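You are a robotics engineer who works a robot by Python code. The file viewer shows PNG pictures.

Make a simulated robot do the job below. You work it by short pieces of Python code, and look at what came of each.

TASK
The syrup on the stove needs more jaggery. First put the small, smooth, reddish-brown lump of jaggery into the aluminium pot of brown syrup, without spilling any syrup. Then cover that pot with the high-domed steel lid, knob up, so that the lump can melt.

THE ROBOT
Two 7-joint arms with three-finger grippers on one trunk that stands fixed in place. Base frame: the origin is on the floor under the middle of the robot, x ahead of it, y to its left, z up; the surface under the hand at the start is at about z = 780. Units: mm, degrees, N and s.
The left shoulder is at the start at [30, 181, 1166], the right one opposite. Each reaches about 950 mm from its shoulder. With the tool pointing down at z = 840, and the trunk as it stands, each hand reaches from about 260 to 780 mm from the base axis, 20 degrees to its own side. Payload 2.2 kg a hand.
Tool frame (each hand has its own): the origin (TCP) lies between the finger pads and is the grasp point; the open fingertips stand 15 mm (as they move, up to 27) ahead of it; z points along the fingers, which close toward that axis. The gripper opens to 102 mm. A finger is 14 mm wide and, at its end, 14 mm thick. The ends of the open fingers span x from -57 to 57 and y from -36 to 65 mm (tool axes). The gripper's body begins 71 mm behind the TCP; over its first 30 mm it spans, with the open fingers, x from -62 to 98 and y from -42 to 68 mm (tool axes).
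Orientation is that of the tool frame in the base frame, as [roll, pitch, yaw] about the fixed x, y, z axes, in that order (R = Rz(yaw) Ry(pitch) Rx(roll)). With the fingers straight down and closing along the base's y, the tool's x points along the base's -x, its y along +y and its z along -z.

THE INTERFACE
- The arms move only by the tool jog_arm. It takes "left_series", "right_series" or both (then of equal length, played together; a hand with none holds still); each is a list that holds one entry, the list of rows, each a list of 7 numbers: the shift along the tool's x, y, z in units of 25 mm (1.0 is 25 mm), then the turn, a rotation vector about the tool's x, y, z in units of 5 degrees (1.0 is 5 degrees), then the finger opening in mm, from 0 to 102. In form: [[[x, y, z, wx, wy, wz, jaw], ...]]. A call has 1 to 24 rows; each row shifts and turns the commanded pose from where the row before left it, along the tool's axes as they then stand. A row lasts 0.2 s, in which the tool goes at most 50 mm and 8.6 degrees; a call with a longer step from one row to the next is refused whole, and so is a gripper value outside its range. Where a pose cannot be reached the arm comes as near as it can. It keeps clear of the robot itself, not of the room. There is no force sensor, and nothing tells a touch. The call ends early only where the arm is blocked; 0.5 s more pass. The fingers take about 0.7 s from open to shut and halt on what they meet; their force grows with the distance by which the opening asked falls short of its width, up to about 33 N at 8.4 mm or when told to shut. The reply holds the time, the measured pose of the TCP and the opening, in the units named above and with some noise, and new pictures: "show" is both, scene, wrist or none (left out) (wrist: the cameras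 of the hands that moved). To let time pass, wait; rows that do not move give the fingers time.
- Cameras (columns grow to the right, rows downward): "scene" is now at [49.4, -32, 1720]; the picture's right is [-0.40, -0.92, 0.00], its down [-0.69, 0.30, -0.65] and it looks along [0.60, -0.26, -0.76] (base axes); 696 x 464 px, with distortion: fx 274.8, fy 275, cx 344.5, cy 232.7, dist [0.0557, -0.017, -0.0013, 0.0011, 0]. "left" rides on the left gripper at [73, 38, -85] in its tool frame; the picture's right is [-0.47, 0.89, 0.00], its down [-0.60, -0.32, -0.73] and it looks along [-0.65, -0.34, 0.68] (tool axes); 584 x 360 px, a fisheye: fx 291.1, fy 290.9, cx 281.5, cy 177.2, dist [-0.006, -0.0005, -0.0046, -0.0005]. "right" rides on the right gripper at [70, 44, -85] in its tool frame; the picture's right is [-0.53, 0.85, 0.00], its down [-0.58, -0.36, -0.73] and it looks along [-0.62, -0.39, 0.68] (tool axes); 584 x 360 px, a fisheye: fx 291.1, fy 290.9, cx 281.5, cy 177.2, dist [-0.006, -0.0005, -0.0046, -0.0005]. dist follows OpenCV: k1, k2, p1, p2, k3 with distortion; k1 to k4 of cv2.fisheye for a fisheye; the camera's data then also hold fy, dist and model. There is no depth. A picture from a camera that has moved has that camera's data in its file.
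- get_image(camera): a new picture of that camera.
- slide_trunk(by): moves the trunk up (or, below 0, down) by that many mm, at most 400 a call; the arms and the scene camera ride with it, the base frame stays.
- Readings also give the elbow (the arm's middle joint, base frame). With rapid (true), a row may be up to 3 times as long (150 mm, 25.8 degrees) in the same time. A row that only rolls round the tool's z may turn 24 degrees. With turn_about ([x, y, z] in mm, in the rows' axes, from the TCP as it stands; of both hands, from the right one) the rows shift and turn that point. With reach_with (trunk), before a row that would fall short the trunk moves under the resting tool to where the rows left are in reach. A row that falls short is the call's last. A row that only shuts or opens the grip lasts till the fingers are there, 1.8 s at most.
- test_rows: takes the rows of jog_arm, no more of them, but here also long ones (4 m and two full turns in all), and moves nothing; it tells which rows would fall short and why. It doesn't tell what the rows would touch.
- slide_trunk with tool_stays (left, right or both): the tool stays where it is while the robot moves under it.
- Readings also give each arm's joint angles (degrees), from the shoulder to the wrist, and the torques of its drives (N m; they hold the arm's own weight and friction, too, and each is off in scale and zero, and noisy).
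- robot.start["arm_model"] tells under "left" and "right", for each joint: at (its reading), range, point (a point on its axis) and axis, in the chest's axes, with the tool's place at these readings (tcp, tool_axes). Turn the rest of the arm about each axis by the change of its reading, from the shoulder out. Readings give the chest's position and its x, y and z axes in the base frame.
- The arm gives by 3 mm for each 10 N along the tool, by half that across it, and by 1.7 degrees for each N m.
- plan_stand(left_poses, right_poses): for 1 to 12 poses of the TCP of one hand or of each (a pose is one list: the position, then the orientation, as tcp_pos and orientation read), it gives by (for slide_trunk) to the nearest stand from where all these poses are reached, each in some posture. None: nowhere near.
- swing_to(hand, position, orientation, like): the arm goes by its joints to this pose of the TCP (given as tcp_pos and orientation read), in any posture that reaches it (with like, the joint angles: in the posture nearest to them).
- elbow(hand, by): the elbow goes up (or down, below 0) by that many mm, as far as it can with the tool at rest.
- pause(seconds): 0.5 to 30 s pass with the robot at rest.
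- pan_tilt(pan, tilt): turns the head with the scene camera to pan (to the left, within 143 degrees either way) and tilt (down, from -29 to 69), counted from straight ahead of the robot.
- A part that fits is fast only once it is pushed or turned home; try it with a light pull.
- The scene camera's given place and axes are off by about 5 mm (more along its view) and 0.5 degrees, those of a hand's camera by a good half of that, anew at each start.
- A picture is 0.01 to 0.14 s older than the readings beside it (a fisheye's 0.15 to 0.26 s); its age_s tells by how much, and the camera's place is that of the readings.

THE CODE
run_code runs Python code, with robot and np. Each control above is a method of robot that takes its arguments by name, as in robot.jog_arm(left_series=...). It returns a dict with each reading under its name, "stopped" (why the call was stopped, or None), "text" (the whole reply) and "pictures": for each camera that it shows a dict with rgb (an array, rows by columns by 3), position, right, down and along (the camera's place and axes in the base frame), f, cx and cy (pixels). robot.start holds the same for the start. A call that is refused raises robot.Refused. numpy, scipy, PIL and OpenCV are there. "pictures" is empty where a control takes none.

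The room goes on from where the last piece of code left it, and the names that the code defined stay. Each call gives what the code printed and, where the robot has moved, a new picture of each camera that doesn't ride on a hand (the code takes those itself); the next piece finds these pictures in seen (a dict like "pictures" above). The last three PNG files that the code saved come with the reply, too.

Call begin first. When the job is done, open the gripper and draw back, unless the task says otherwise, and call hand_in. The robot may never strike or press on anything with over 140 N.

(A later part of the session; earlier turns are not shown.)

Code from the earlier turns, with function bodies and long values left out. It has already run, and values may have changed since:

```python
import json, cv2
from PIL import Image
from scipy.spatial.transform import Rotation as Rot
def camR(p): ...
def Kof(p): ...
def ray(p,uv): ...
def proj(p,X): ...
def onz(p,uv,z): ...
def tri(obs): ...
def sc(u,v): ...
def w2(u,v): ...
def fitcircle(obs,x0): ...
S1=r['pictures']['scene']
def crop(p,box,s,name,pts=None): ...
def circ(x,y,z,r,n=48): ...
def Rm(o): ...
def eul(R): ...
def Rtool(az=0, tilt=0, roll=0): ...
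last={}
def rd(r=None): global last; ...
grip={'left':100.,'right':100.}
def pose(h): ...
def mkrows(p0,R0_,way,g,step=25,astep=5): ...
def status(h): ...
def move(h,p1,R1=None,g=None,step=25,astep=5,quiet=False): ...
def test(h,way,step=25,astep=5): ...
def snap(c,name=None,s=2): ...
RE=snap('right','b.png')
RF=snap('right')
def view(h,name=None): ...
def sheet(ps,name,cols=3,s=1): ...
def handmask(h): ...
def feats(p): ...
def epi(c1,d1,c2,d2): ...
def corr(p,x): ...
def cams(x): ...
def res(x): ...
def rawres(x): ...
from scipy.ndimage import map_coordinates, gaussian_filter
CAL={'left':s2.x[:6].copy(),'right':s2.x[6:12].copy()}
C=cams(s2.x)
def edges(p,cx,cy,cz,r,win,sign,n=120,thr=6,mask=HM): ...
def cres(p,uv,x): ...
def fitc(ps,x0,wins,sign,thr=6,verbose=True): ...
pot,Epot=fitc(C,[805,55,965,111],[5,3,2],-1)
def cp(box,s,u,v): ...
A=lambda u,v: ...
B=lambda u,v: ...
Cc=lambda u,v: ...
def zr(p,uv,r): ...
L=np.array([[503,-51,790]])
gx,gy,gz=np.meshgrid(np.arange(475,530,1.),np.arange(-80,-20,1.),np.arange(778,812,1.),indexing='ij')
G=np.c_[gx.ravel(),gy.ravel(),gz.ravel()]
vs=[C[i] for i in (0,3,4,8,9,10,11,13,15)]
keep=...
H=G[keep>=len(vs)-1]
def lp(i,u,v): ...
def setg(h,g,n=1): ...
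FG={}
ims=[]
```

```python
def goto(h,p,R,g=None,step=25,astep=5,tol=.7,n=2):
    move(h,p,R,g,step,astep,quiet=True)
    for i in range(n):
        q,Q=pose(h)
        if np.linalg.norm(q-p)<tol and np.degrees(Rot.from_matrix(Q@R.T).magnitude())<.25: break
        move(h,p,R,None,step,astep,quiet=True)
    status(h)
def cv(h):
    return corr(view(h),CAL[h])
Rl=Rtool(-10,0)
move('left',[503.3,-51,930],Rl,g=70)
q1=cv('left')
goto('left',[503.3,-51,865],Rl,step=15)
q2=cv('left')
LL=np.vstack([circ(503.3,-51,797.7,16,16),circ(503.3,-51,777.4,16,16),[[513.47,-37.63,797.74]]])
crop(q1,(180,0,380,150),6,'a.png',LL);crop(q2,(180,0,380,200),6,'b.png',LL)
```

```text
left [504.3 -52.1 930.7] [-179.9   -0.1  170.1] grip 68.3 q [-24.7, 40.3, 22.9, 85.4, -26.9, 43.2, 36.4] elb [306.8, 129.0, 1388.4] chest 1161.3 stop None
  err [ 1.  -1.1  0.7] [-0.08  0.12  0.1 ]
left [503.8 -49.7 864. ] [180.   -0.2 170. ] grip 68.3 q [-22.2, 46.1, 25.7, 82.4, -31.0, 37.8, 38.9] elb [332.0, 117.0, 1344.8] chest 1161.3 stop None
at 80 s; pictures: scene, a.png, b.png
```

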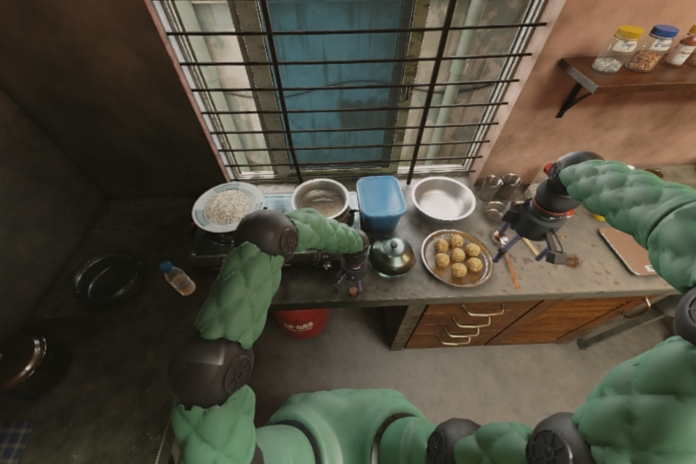

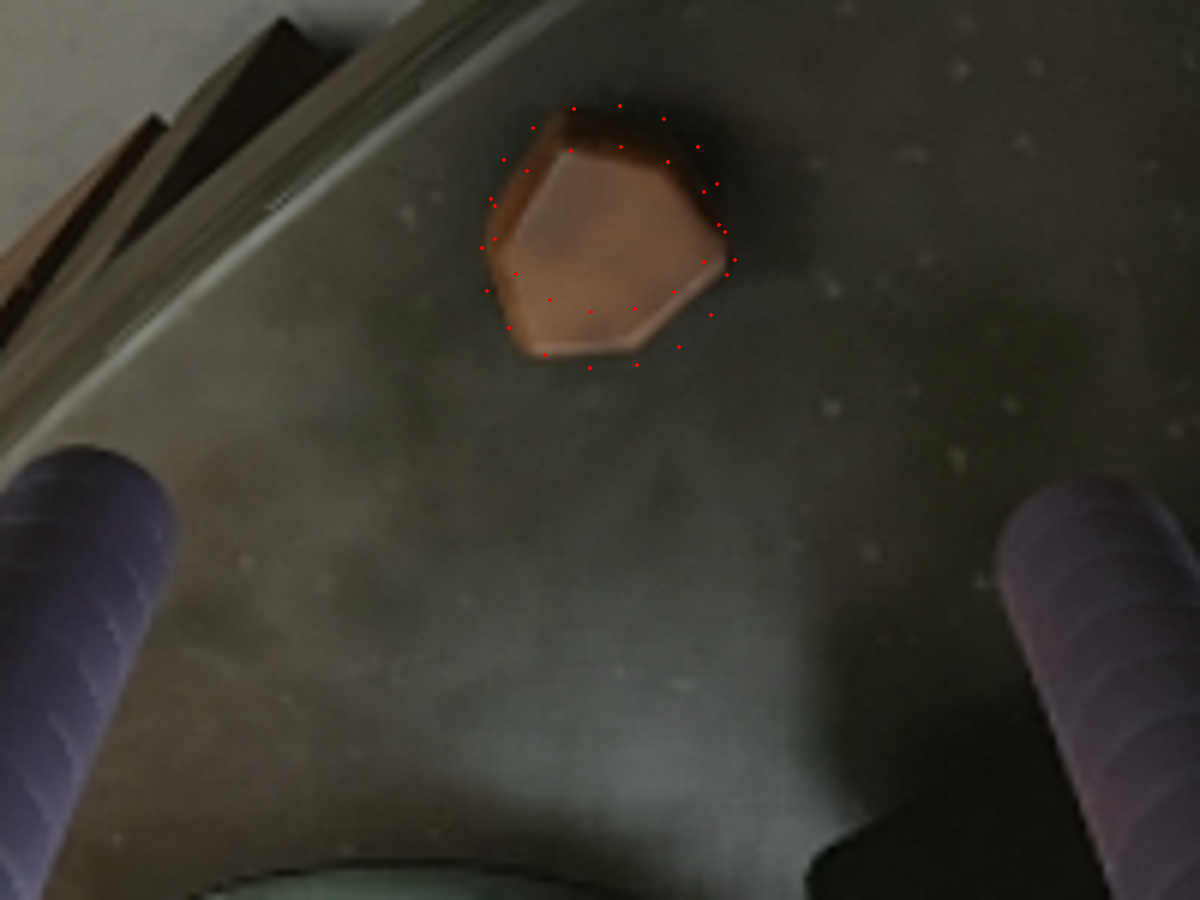

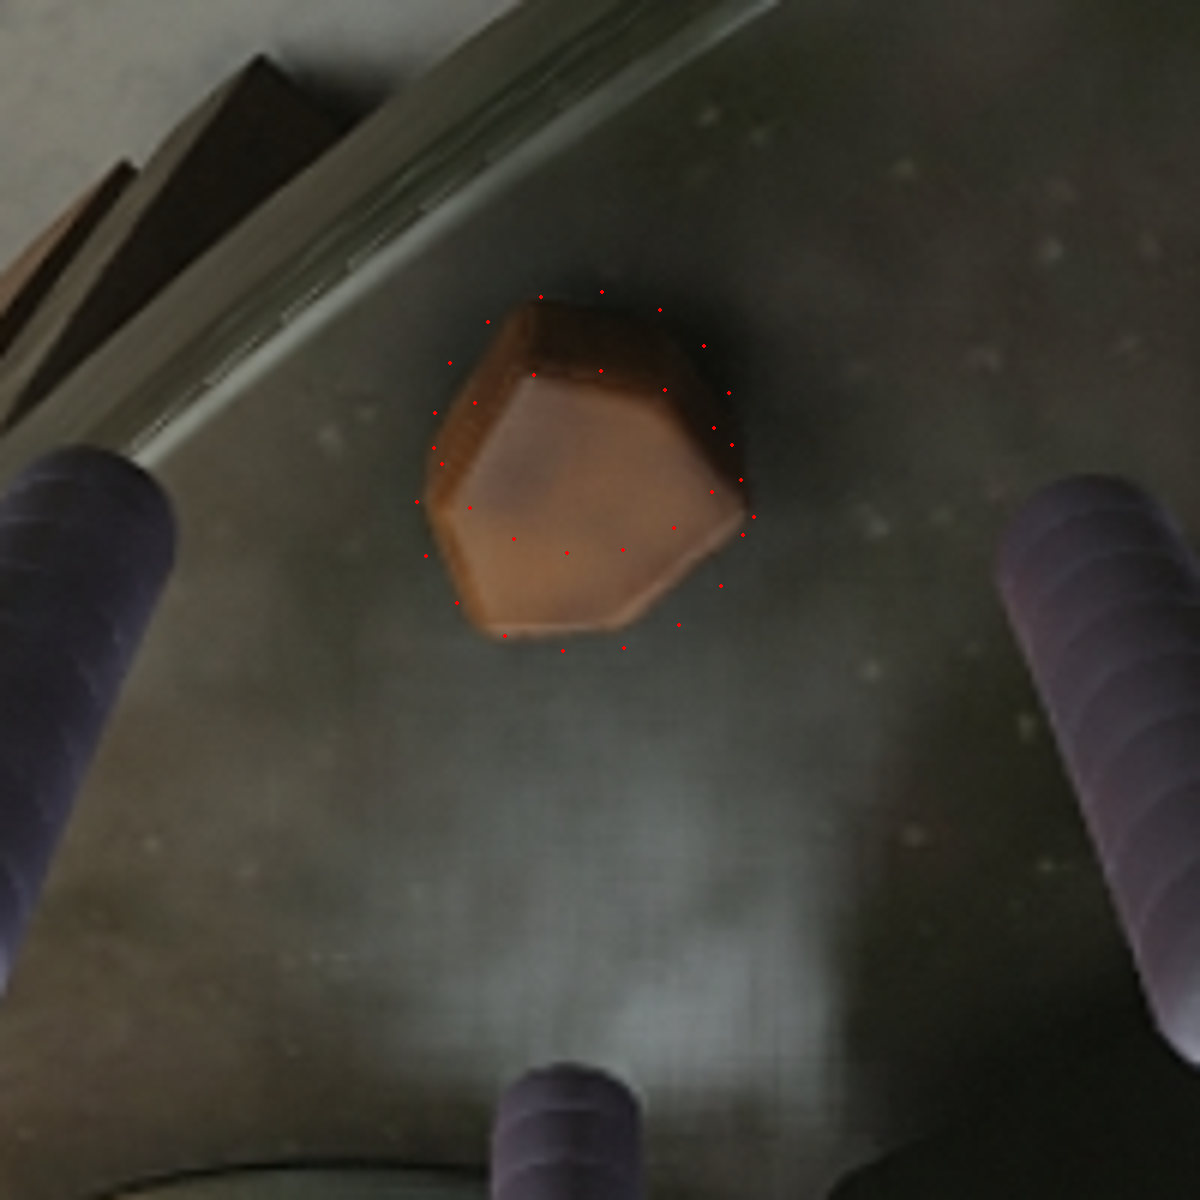

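```python
move('left',[503,-51,822],Rl,g=60,step=12)
move('left',[503,-51,808.5],Rl,step=6)
q1=cv('left')
setg('left',36); setg('left',24,2)
q2=cv('left'); status('left')
a=crop(q1,(160,40,400,240),4,'a.png',LL);b=crop(q2,(160,40,400,240),4,'a.png')
Image.fromarray(np.hstack([a,b])).save('a.png')
```

```text
left [502.9 -52.1 822.9] [180.   -0.3 170. ] grip 57.6 q [-21.0, 50.5, 27.2, 79.5, -33.7, 35.1, 40.8] elb [344.8, 109.6, 1321.9] chest 1161.3 stop None
  err [-0.1 -1.1  0.9] [0.05 0.3  0.  ]
left [503.5 -50.8 808.4] [179.9   0.1 169.8] grip 58.1 q [-20.4, 51.9, 28.0, 78.4, -35.5, 33.9, 42.1] elb [347.1, 106.2, 1308.2] chest 1161.3 stop None
  err [ 0.5  0.2 -0.1] [ 0.08 -0.12 -0.2 ]
grip 33.7
grip 25.6
left [503.3 -50.  807.9] [-179.8    0.5  169.8] grip 25.6 q [-20.3, 51.5, 28.3, 78.8, -35.9, 33.1, 42.3] elb [346.0, 111.2, 1308.0] chest 1161.3 stop None
at 86 s; pictures: scene, a.png
```

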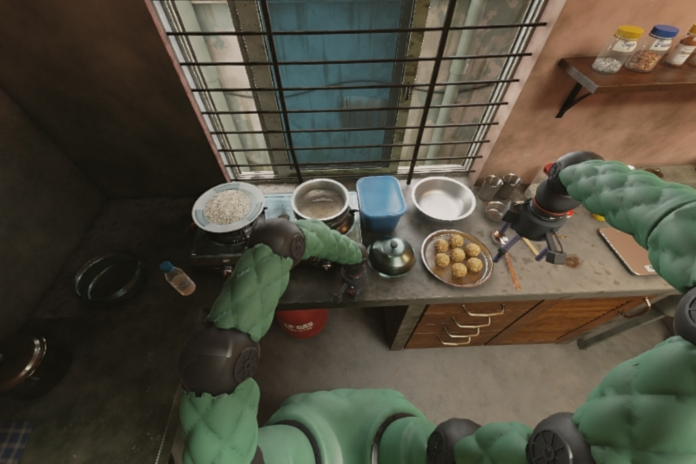

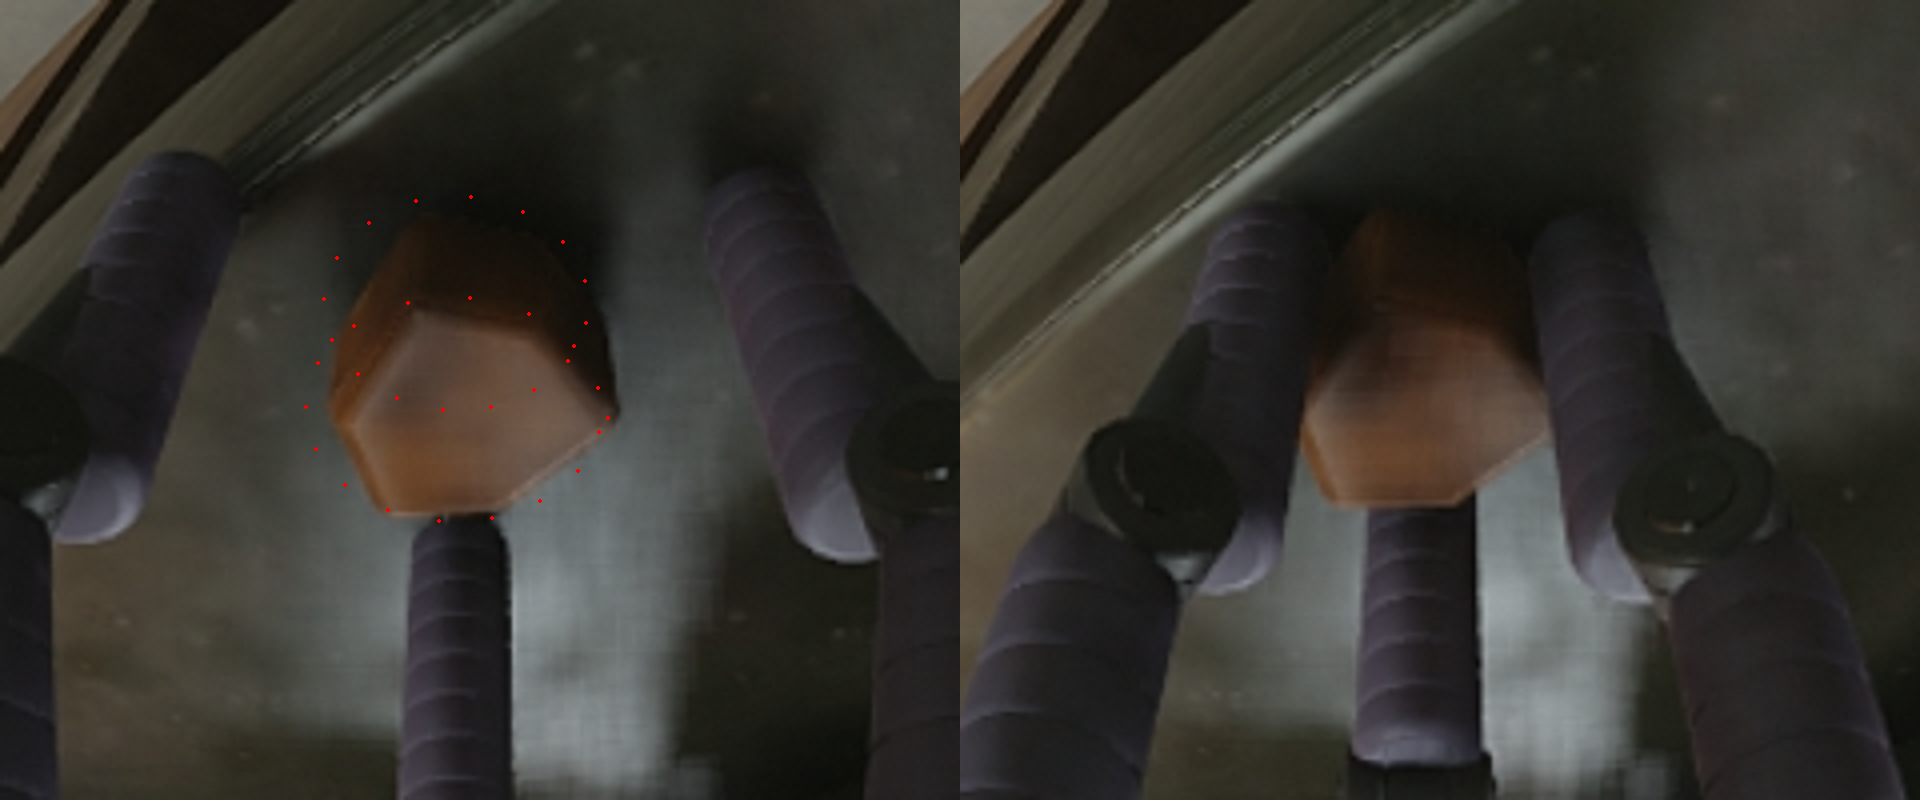

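```python
setg('left',21,2)
move('left',[503,-51,850],Rl,step=10)
q2=cv('left')
crop(q2,(160,40,400,240),4,'a.png')
Rp=Rtool(-9,25,90)
print(test('left',[([503,-51,1070],Rl),([640,20,1090],Rtool(-9,12,45)),([780,57,1070],Rp),([780,57,968],Rp)]))
```

```text
grip 25.6
left [503.7 -51.7 851.3] [-179.9   -0.1  169.9] grip 25.6 q [-21.9, 47.3, 26.7, 81.2, -31.8, 36.8, 39.4] elb [333.4, 116.2, 1339.3] chest 1161.3 stop None
  err [ 0.7 -0.7  1.3] [-0.08  0.12 -0.1 ]
every row is in reach
at 89 s; pictures: scene, a.png
```

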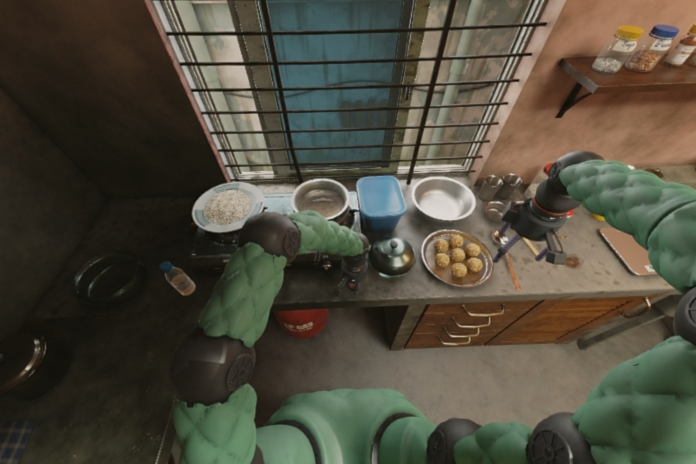

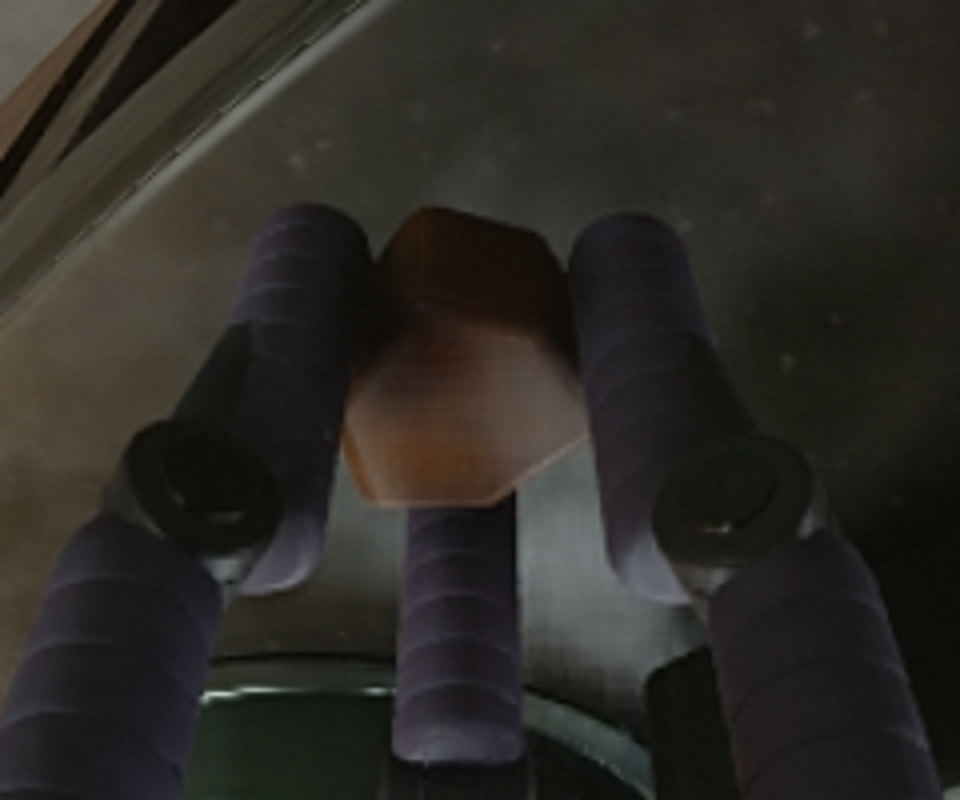

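```python
move('left',[503,-51,1070],Rl)
move('left',[640,20,1090],Rtool(-9,12,45),step=20)
move('left',[782,57,1060],Rp,step=20)
q2=cv('left')
crop(q2,(0,0,584,360),2,'a.png',np.vstack([circ(*pot),circ(pot[0],pot[1],933,92)]))
```

```text
left [ 503.6  -52.3 1067.5] [179.6  -0.1 170.4] grip 25.6 q [-29.5, 30.8, 17.7, 84.5, -20.8, 58.9, 32.5] elb [257.6, 144.9, 1446.0] chest 1161.3 stop None
  err [ 0.6 -1.3 -2.5] [0.41 0.03 0.4 ]
left [ 639.9   21.2 1089.2] [171.7   8.6 125.4] grip 25.6 q [-19.1, 37.2, 11.5, 73.5, -25.4, 54.7, -22.7] elb [292.9, 181.2, 1424.6] chest 1161.3 stop None
  err [-0.1  1.2 -0.8] [-0.26  0.12 -0.  ]
left [ 781.2   55.1 1062.9] [154.9  -0.1  80.8] grip 25.6 q [-12.2, 55.2, 4.4, 53.8, -26.7, 47.3, -76.5] elb [358.8, 169.6, 1346.3] chest 1162.7 stop None
  err [-0.8 -1.9  2.9] [ 0.08 -0.11 -0.2 ]
at 97 s; pictures: scene, a.png
```

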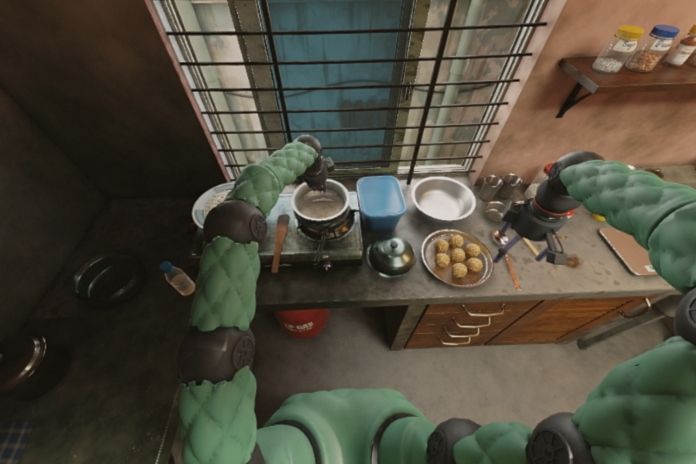

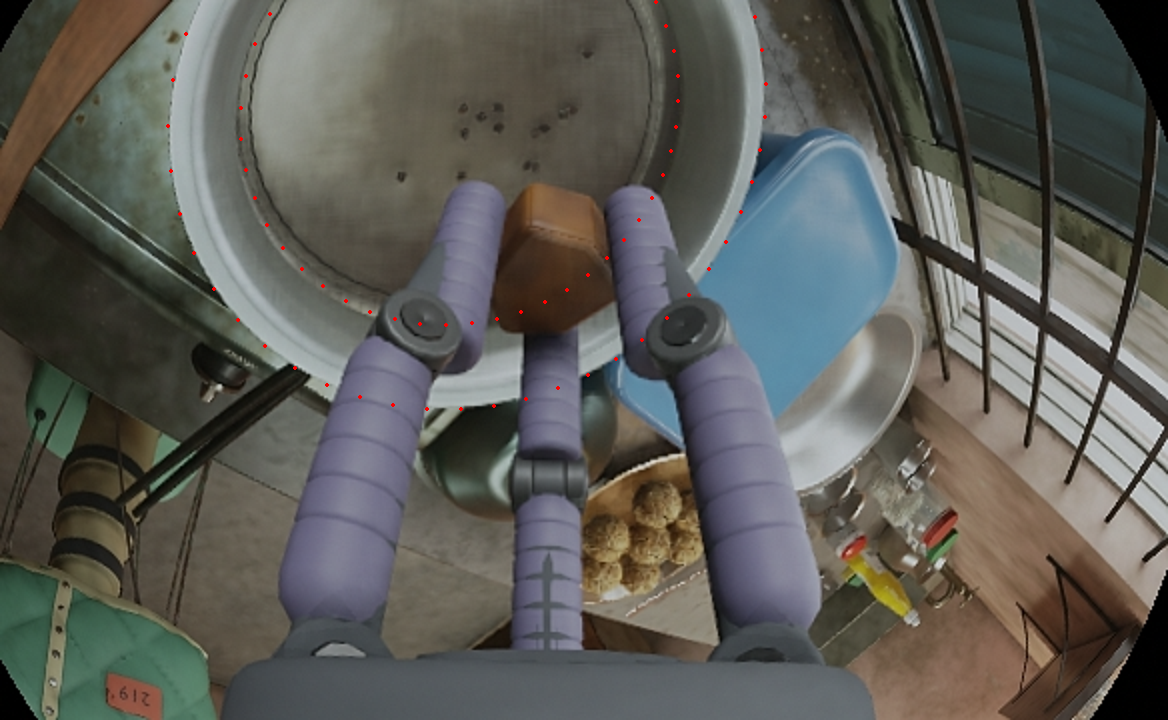

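```python
move('left',[786,57,1000],Rp,step=12)
q1=cv('left')
move('left',[786,57,972],Rp,step=6)
q2=cv('left'); status('left')
O=np.vstack([circ(*pot),circ(pot[0],pot[1],933,92)])
crop(q1,(0,0,584,360),2,'a.png',O);crop(q2,(0,0,584,360),2,'b.png',O)
```

```text
left [785.9  56.2 999.1] [154.9  -0.1  80.9] grip 25.6 q [-10.1, 58.8, 6.8, 53.3, -28.6, 41.6, -75.2] elb [368.9, 172.0, 1312.5] chest 1162.7 stop None
  err [-0.1 -0.8 -0.9] [ 0.08 -0.11 -0.1 ]
left [787.4  56.3 970.7] [155.    0.2  81.2] grip 25.6 q [-9.3, 60.4, 7.8, 53.0, -29.3, 39.4, -74.2] elb [375.4, 171.9, 1301.7] chest 1162.7 stop None
  err [ 1.4 -0.7 -1.3] [-0.2   0.03  0.2 ]
left [787.3  56.3 970.8] [155.    0.2  81.2] grip 25.6 q [-9.3, 60.4, 7.8, 53.0, -29.3, 39.4, -74.2] elb [375.4, 171.9, 1301.7] chest 1162.7 stop None
at 102 s; pictures: scene, a.png, b.png
```

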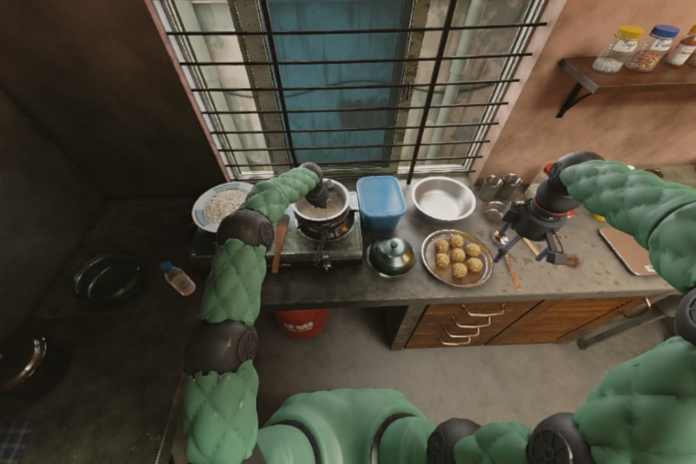

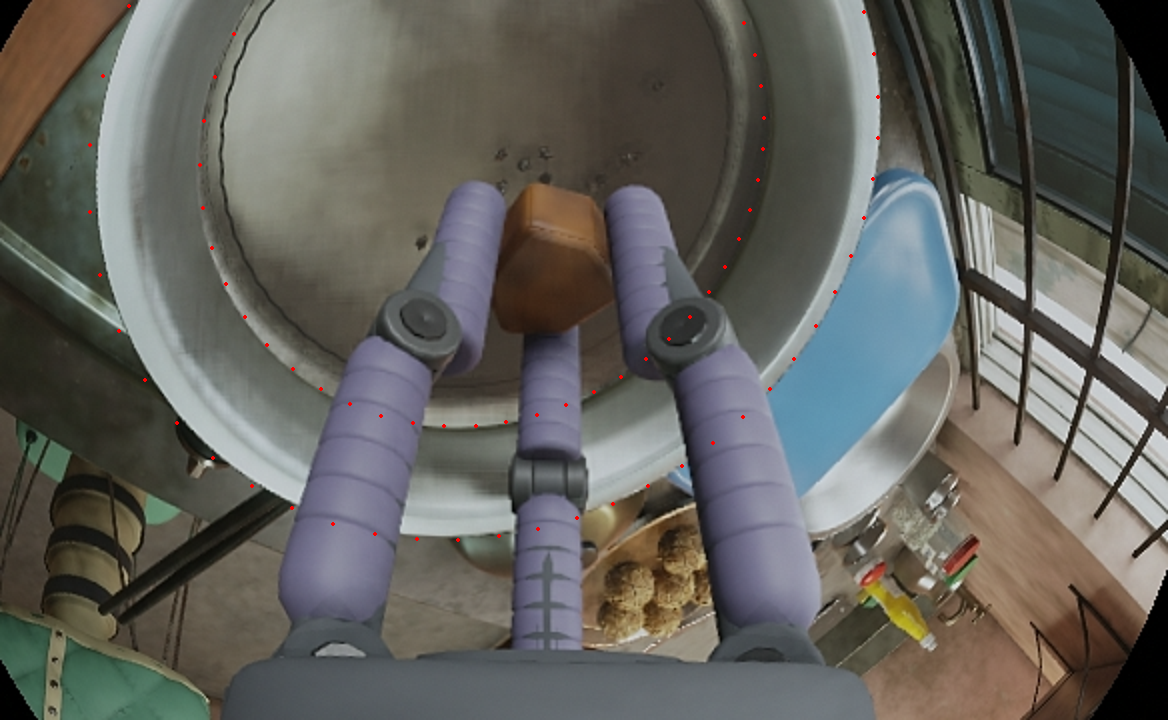

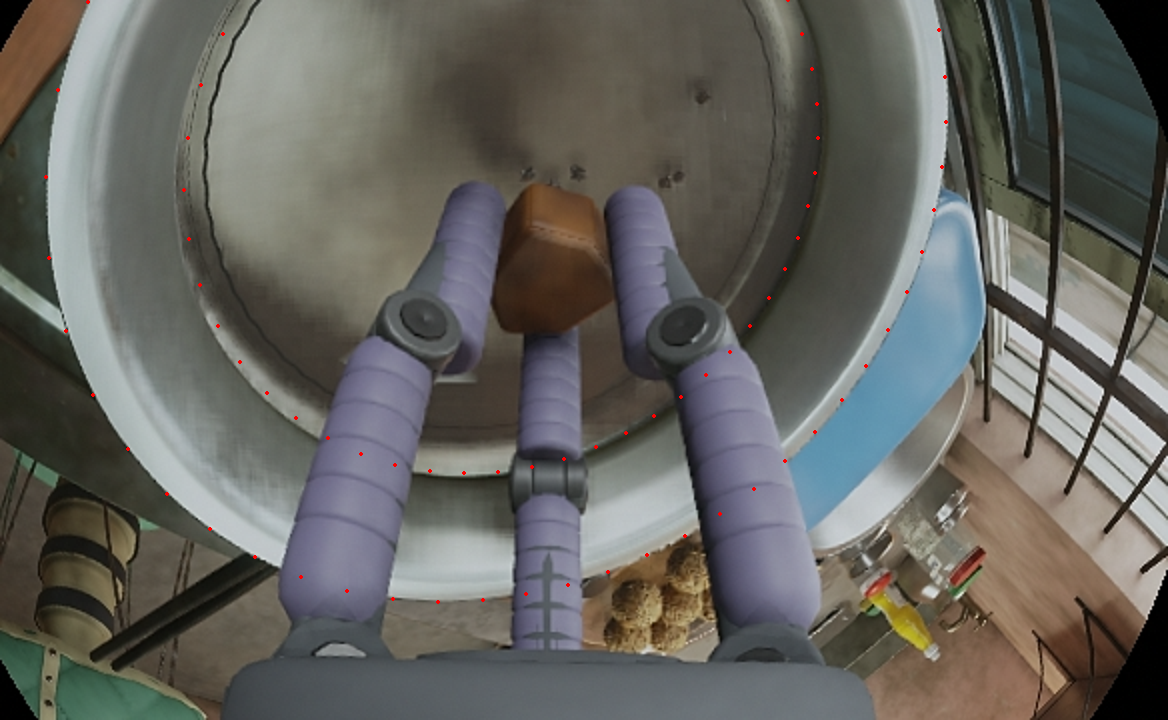

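```python
move('left',[787.3,56.3,969.5],Rp,step=6)
setg('left',44,3)
rd(robot.pause(seconds=1.5))
q1=cv('left')
crop(q1,(0,0,584,360),2,'a.png')
```

```text
left [786.7  57.6 969.8] [155.1   0.2  81.3] grip 25.6 q [-9.2, 60.6, 7.7, 52.9, -29.3, 39.4, -74.3] elb [374.7, 173.7, 1303.3] chest 1162.7 stop None
  err [-0.6  1.3  0.3] [-0.18  0.13  0.3 ]
grip 41.8
at 106 s; pictures: scene, a.png
```

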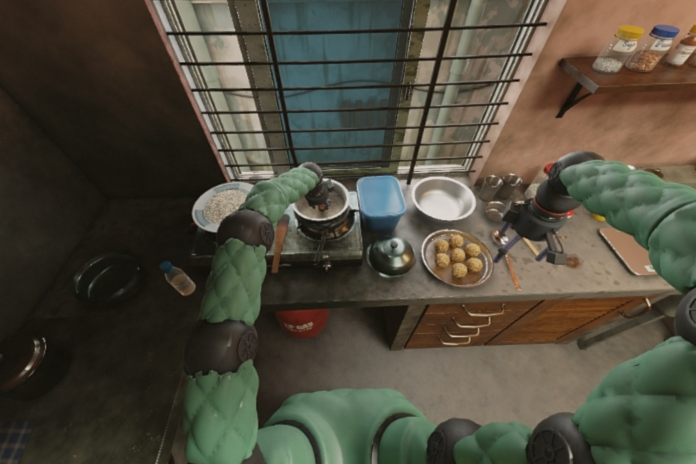

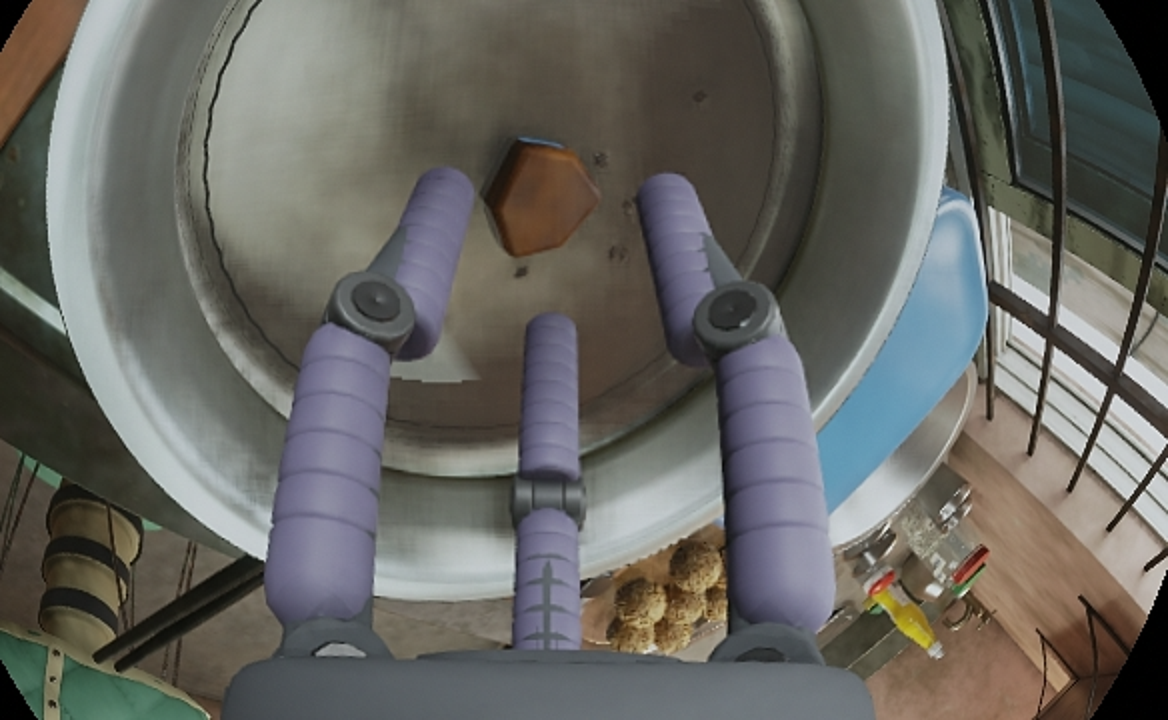

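```python
move('left',[782,57,1060],Rp,step=15)
qa=cv('left')
for t in (20,22,25,28):
    print(t,test('left',[([780,57,1120],Rtool(-9,t,90)),([801,57,1120],Rtool(-9,t,90)),([801,57,1055],Rtool(-9,t,90))]))
    for ro in (90,):
        print('  lid',robot.plan_stand(left_poses=[[648,-211,872]+list(map(float,eul(Rtool(-32,t,ro)))),[648,-211,1120]+list(map(float,eul(Rtool(-32,t,ro)))),[801,57,1120]+list(map(float,eul(Rtool(-9,t,ro)))),[801,57,1055]+list(map(float,eul(Rtool(-9,t,ro))))])['text'])
crop(qa,(0,0,584,360),2,'a.png',O)
```

```text
left [ 782.7   58.7 1061.7] [155.2   0.   80.9] grip 41.8 q [-11.9, 55.2, 4.8, 53.2, -26.2, 47.7, -77.1] elb [358.2, 175.8, 1342.5] chest 1162.7 stop None
  err [0.7 1.7 1.7] [ 0.03  0.2  -0.1 ]
20 every row is in reach
  lid by: None
22 every row is in reach
  lid by: None
25 every row is in reach
  lid by: 100.0
28 every row is in reach
  lid by: 100.0
at 109 s; pictures: scene, a.png
```

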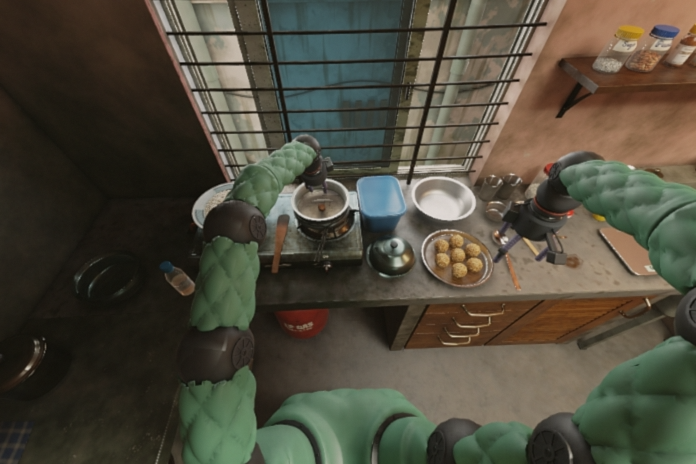

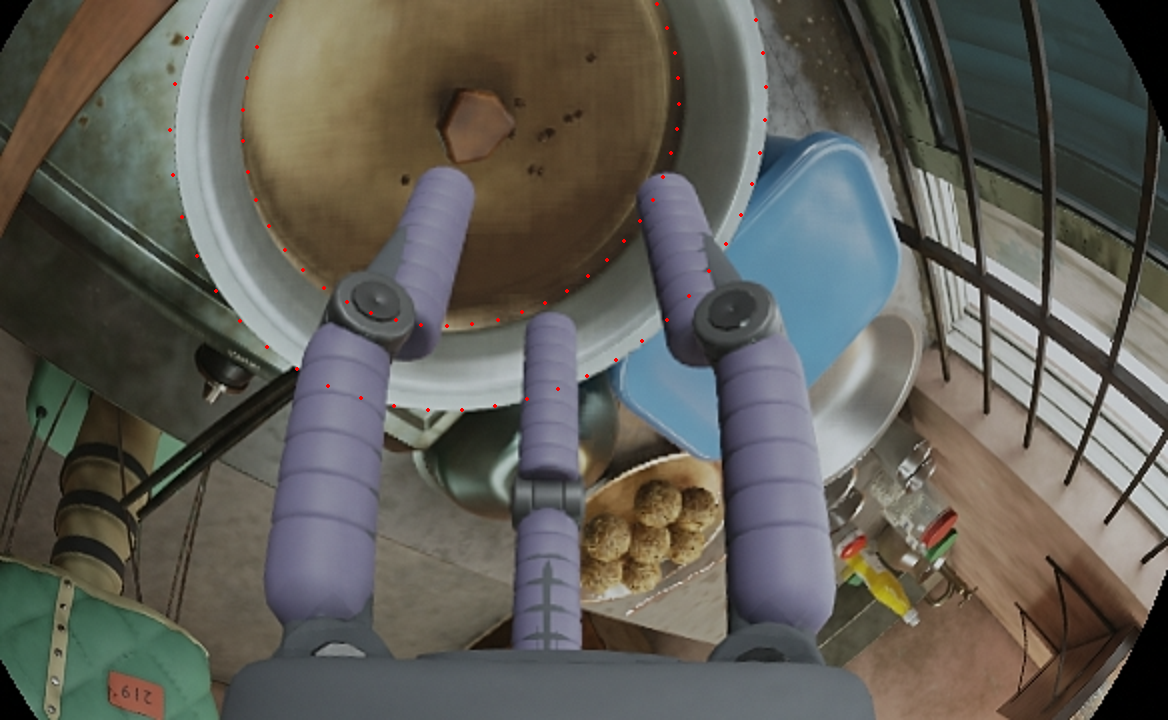

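```python
REc=corr(RE,CAL['right']);RFc=corr(RF,CAL['right'])
for z in (900,915,930,945,960):
    print(z,onz(REc,[w2(520,528),w2(620,512),w2(710,508)],z)[:,:2].round(0).tolist(),onz(RFc,[w2(650,473),w2(720,456),w2(790,448)],z)[:,:2].round(0).tolist(), onz(S1,[cp((250,160),6,780,410),cp((250,160),6,950,410)],z)[:,:2].round(0).tolist())
for t in (12,15,18):
    print(t,test('left',[([780,57,1100],Rtool(-9,t,90)),([802,57,1100],Rtool(-9,t,90)),([802,57,1055],Rtool(-9,t,90))]))
for t in (20,22,25):
    print(t,test('left',[([640,-150,1100],Rtool(-30,t,90)),([649,-212,1000],Rtool(-32,t,90)),([649,-212,870],Rtool(-32,t,90))]))
```

```text
900 [[768.0, -244.0], [759.0, -178.0], [769.0, -123.0]] [[758.0, -249.0], [747.0, -194.0], [751.0, -139.0]] [[763.0, -139.0], [763.0, -250.0]]
915 [[739.0, -235.0], [730.0, -175.0], [739.0, -125.0]] [[733.0, -248.0], [723.0, -197.0], [727.0, -145.0]] [[750.0, -137.0], [750.0, -245.0]]
930 [[709.0, -226.0], [702.0, -172.0], [710.0, -126.0]] [[708.0, -247.0], [699.0, -199.0], [702.0, -151.0]] [[737.0, -134.0], [737.0, -241.0]]
945 [[680.0, -217.0], [673.0, -169.0], [680.0, -128.0]] [[683.0, -246.0], [674.0, -201.0], [678.0, -157.0]] [[724.0, -131.0], [724.0, -236.0]]
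960 [[650.0, -208.0], [644.0, -166.0], [651.0, -130.0]] [[658.0, -245.0], [650.0, -204.0], [653.0, -163.0]] [[711.0, -129.0], [711.0, -232.0]]
12 left hand would fall short: row 2, 3 (row 2: the arm is stretched; short by 24.0 mm and 0.0 degrees; no clear posture reaches the last pose from here; it does with the tool turned by [17.0, -24.0, 4.0] degrees about the base axes; with reach_with the robot looks for a place from which the rows are in reach)
15 left hand would fall short: row 2 (row 2: the arm is stretched; short by 11.0 mm and 0.0 degrees; the last pose is in reach with the trunk moved by 50.0 mm; with reach_with the robot looks for a place from which the rows are in reach)
18 every row is in reach
20 every row is in reach
22 every row is in reach
25 every row is in reach
at 109 s; pictures: scene
```

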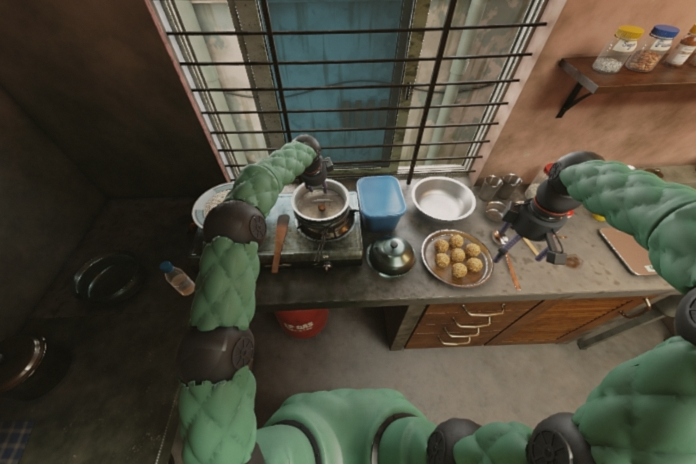

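```python
T=22
Rg=Rtool(-32,T,90); zt=Rg[:,2]
kc=np.array([653.2,-214.1,860.3])
move('left',[760,40,1100],Rtool(-9,T,90),g=60)
move('left',[620,-170,1080],Rg)
qa=cv('left')
move('left',kc-zt*(14.5+80),Rg,step=20)
qb=cv('left')
def lidpts(c=(653.2,-214.1,864.8)):
    x,y,z=c; return np.vstack([circ(x,y,z,13,16),circ(x,y,z-9,14.5,16),circ(x,y,z-82.8,100.2,60)])
crop(qa,(0,0,584,360),2,'a.png',lidpts());crop(qb,(100,0,480,250),4,'b.png',lidpts())
```

```text
left [ 759.5   37.6 1099.6] [157.7  -0.4  81.4] grip 57.8 q [-15.2, 52.7, 4.1, 54.1, -26.3, 53.7, -74.5] elb [341.3, 162.6, 1370.2] chest 1162.7 stop None
  err [-0.5 -2.4 -0.4] [ 0.35 -0.36  0.4 ]
left [ 619.9 -170.  1078.8] [157.7   0.1  57.9] grip 57.8 q [-32.6, 45.2, 13.0, 69.4, -24.2, 42.8, -76.2] elb [291.8, 90.1, 1406.5] chest 1161.5 stop None
  err [-0.1  0.  -1.2] [-0.24 -0.2  -0.1 ]
left [ 623.  -196.   947.6] [158.2   0.2  57.9] grip 57.8 q [-30.7, 56.1, 17.6, 64.8, -30.1, 32.9, -70.3] elb [325.4, 56.1, 1336.5] chest 1161.5 stop None
  err [-0.18 -0.66 -0.32] [-0.06  0.28 -0.1 ]
at 116 s; pictures: scene, a.png, b.png
```

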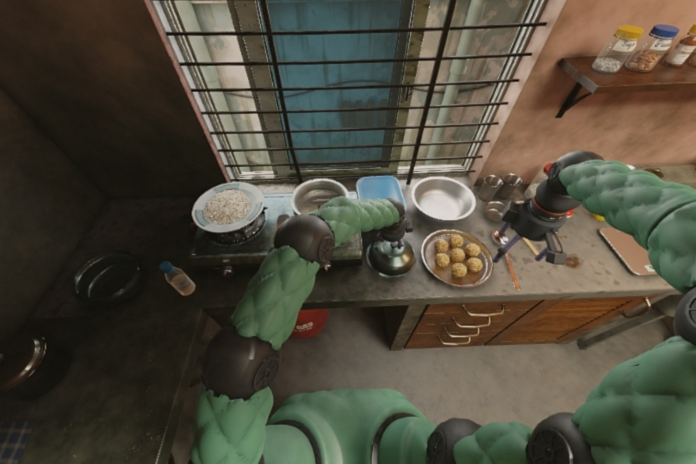

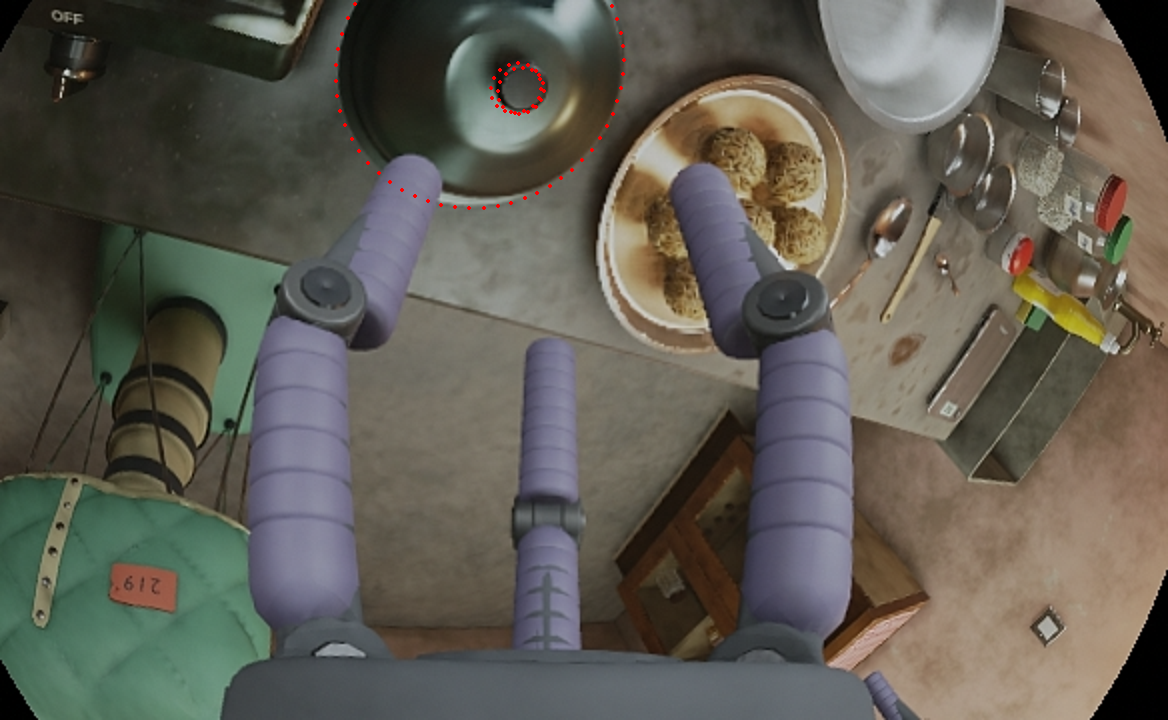

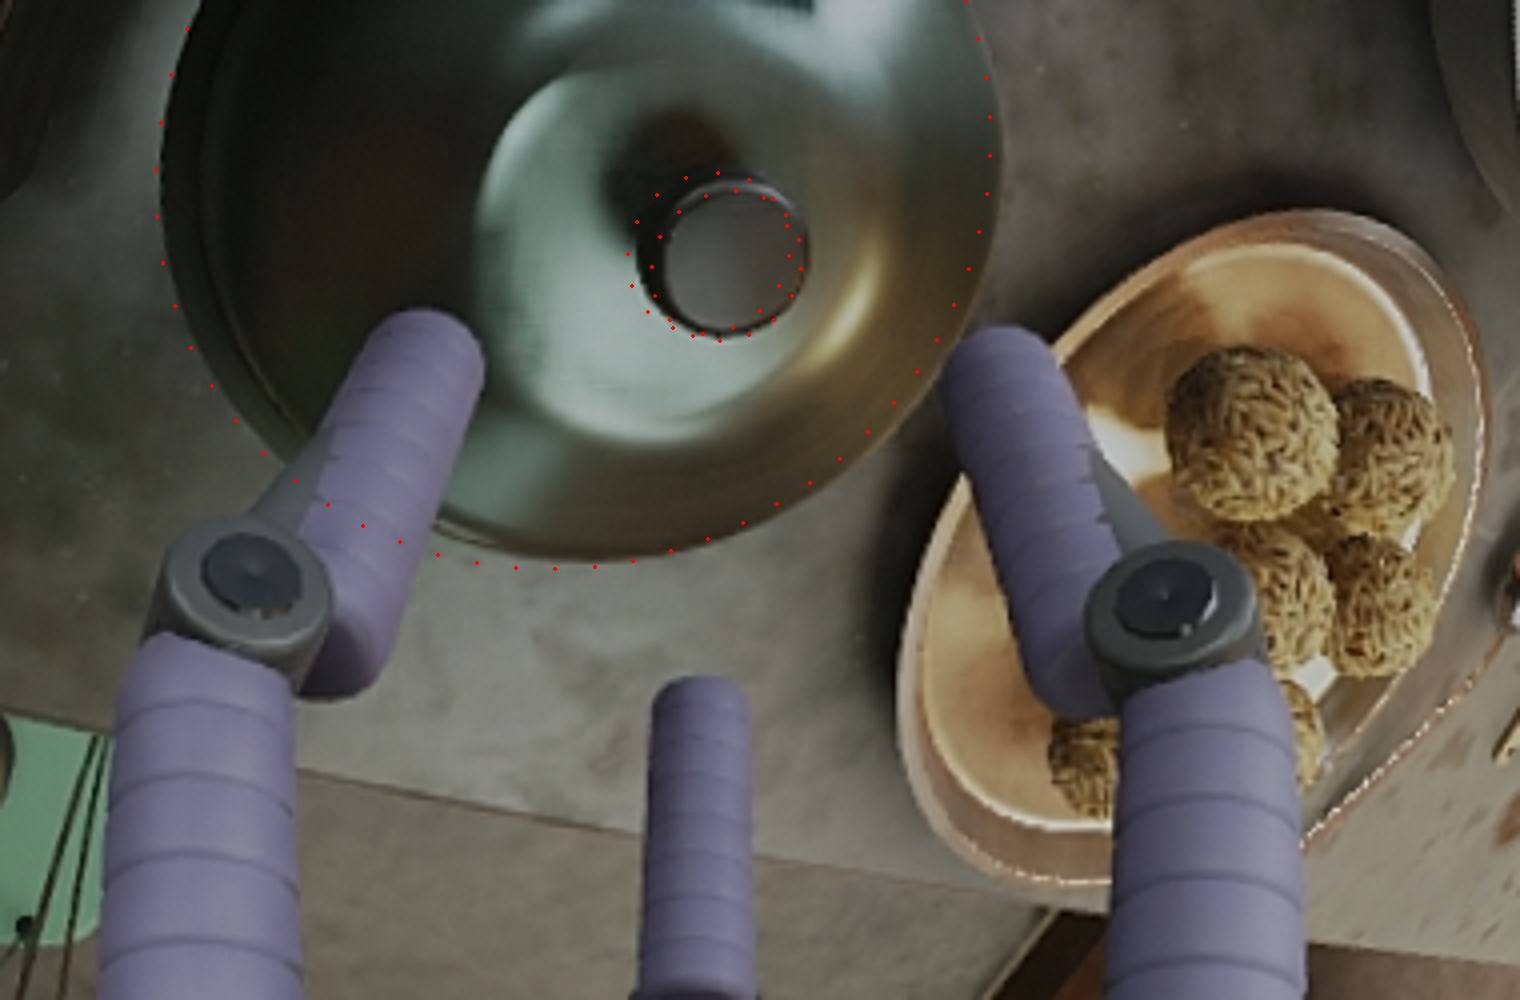

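```python
Rw=Rtool(40,15,32)
print(test('right',[([470,-380,960],Rw)]))
move('right',[470,-380,960],Rw)
kc=np.array([653.9,-214.6,860.3])
move('left',kc-zt*(14.5+30),Rg,g=56,step=12)
qa=cv('left');qr=cv('right')
crop(qa,(130,20,430,250),5,'a.png',lidpts((653.9,-214.6,864.8)));crop(qr,(0,0,584,360),2,'b.png',lidpts())
```

```text
every row is in reach
right [ 471.7 -380.3  961.3] [ 172.1   12.7 -172.8] grip 99.5 q [28.3, 6.8, 31.1, 95.4, -6.9, 31.6, -33.1] elb [176.2, -359.6, 1427.2] chest 1161.5 stop None
  err [ 1.7 -0.3  1.3] [-0.17 -0.04  0.06]
left [ 639.4 -207.2  903.9] [158.   -0.2  58. ] grip 53.5 q [-29.7, 63.5, 16.8, 58.8, -31.0, 31.8, -70.4] elb [341.5, 41.5, 1297.3] chest 1162.0 stop None
  err [-0.36 -1.43  2.34] [ 0.17 -0.11 -0.  ]
at 121 s; pictures: scene, a.png, b.png
```

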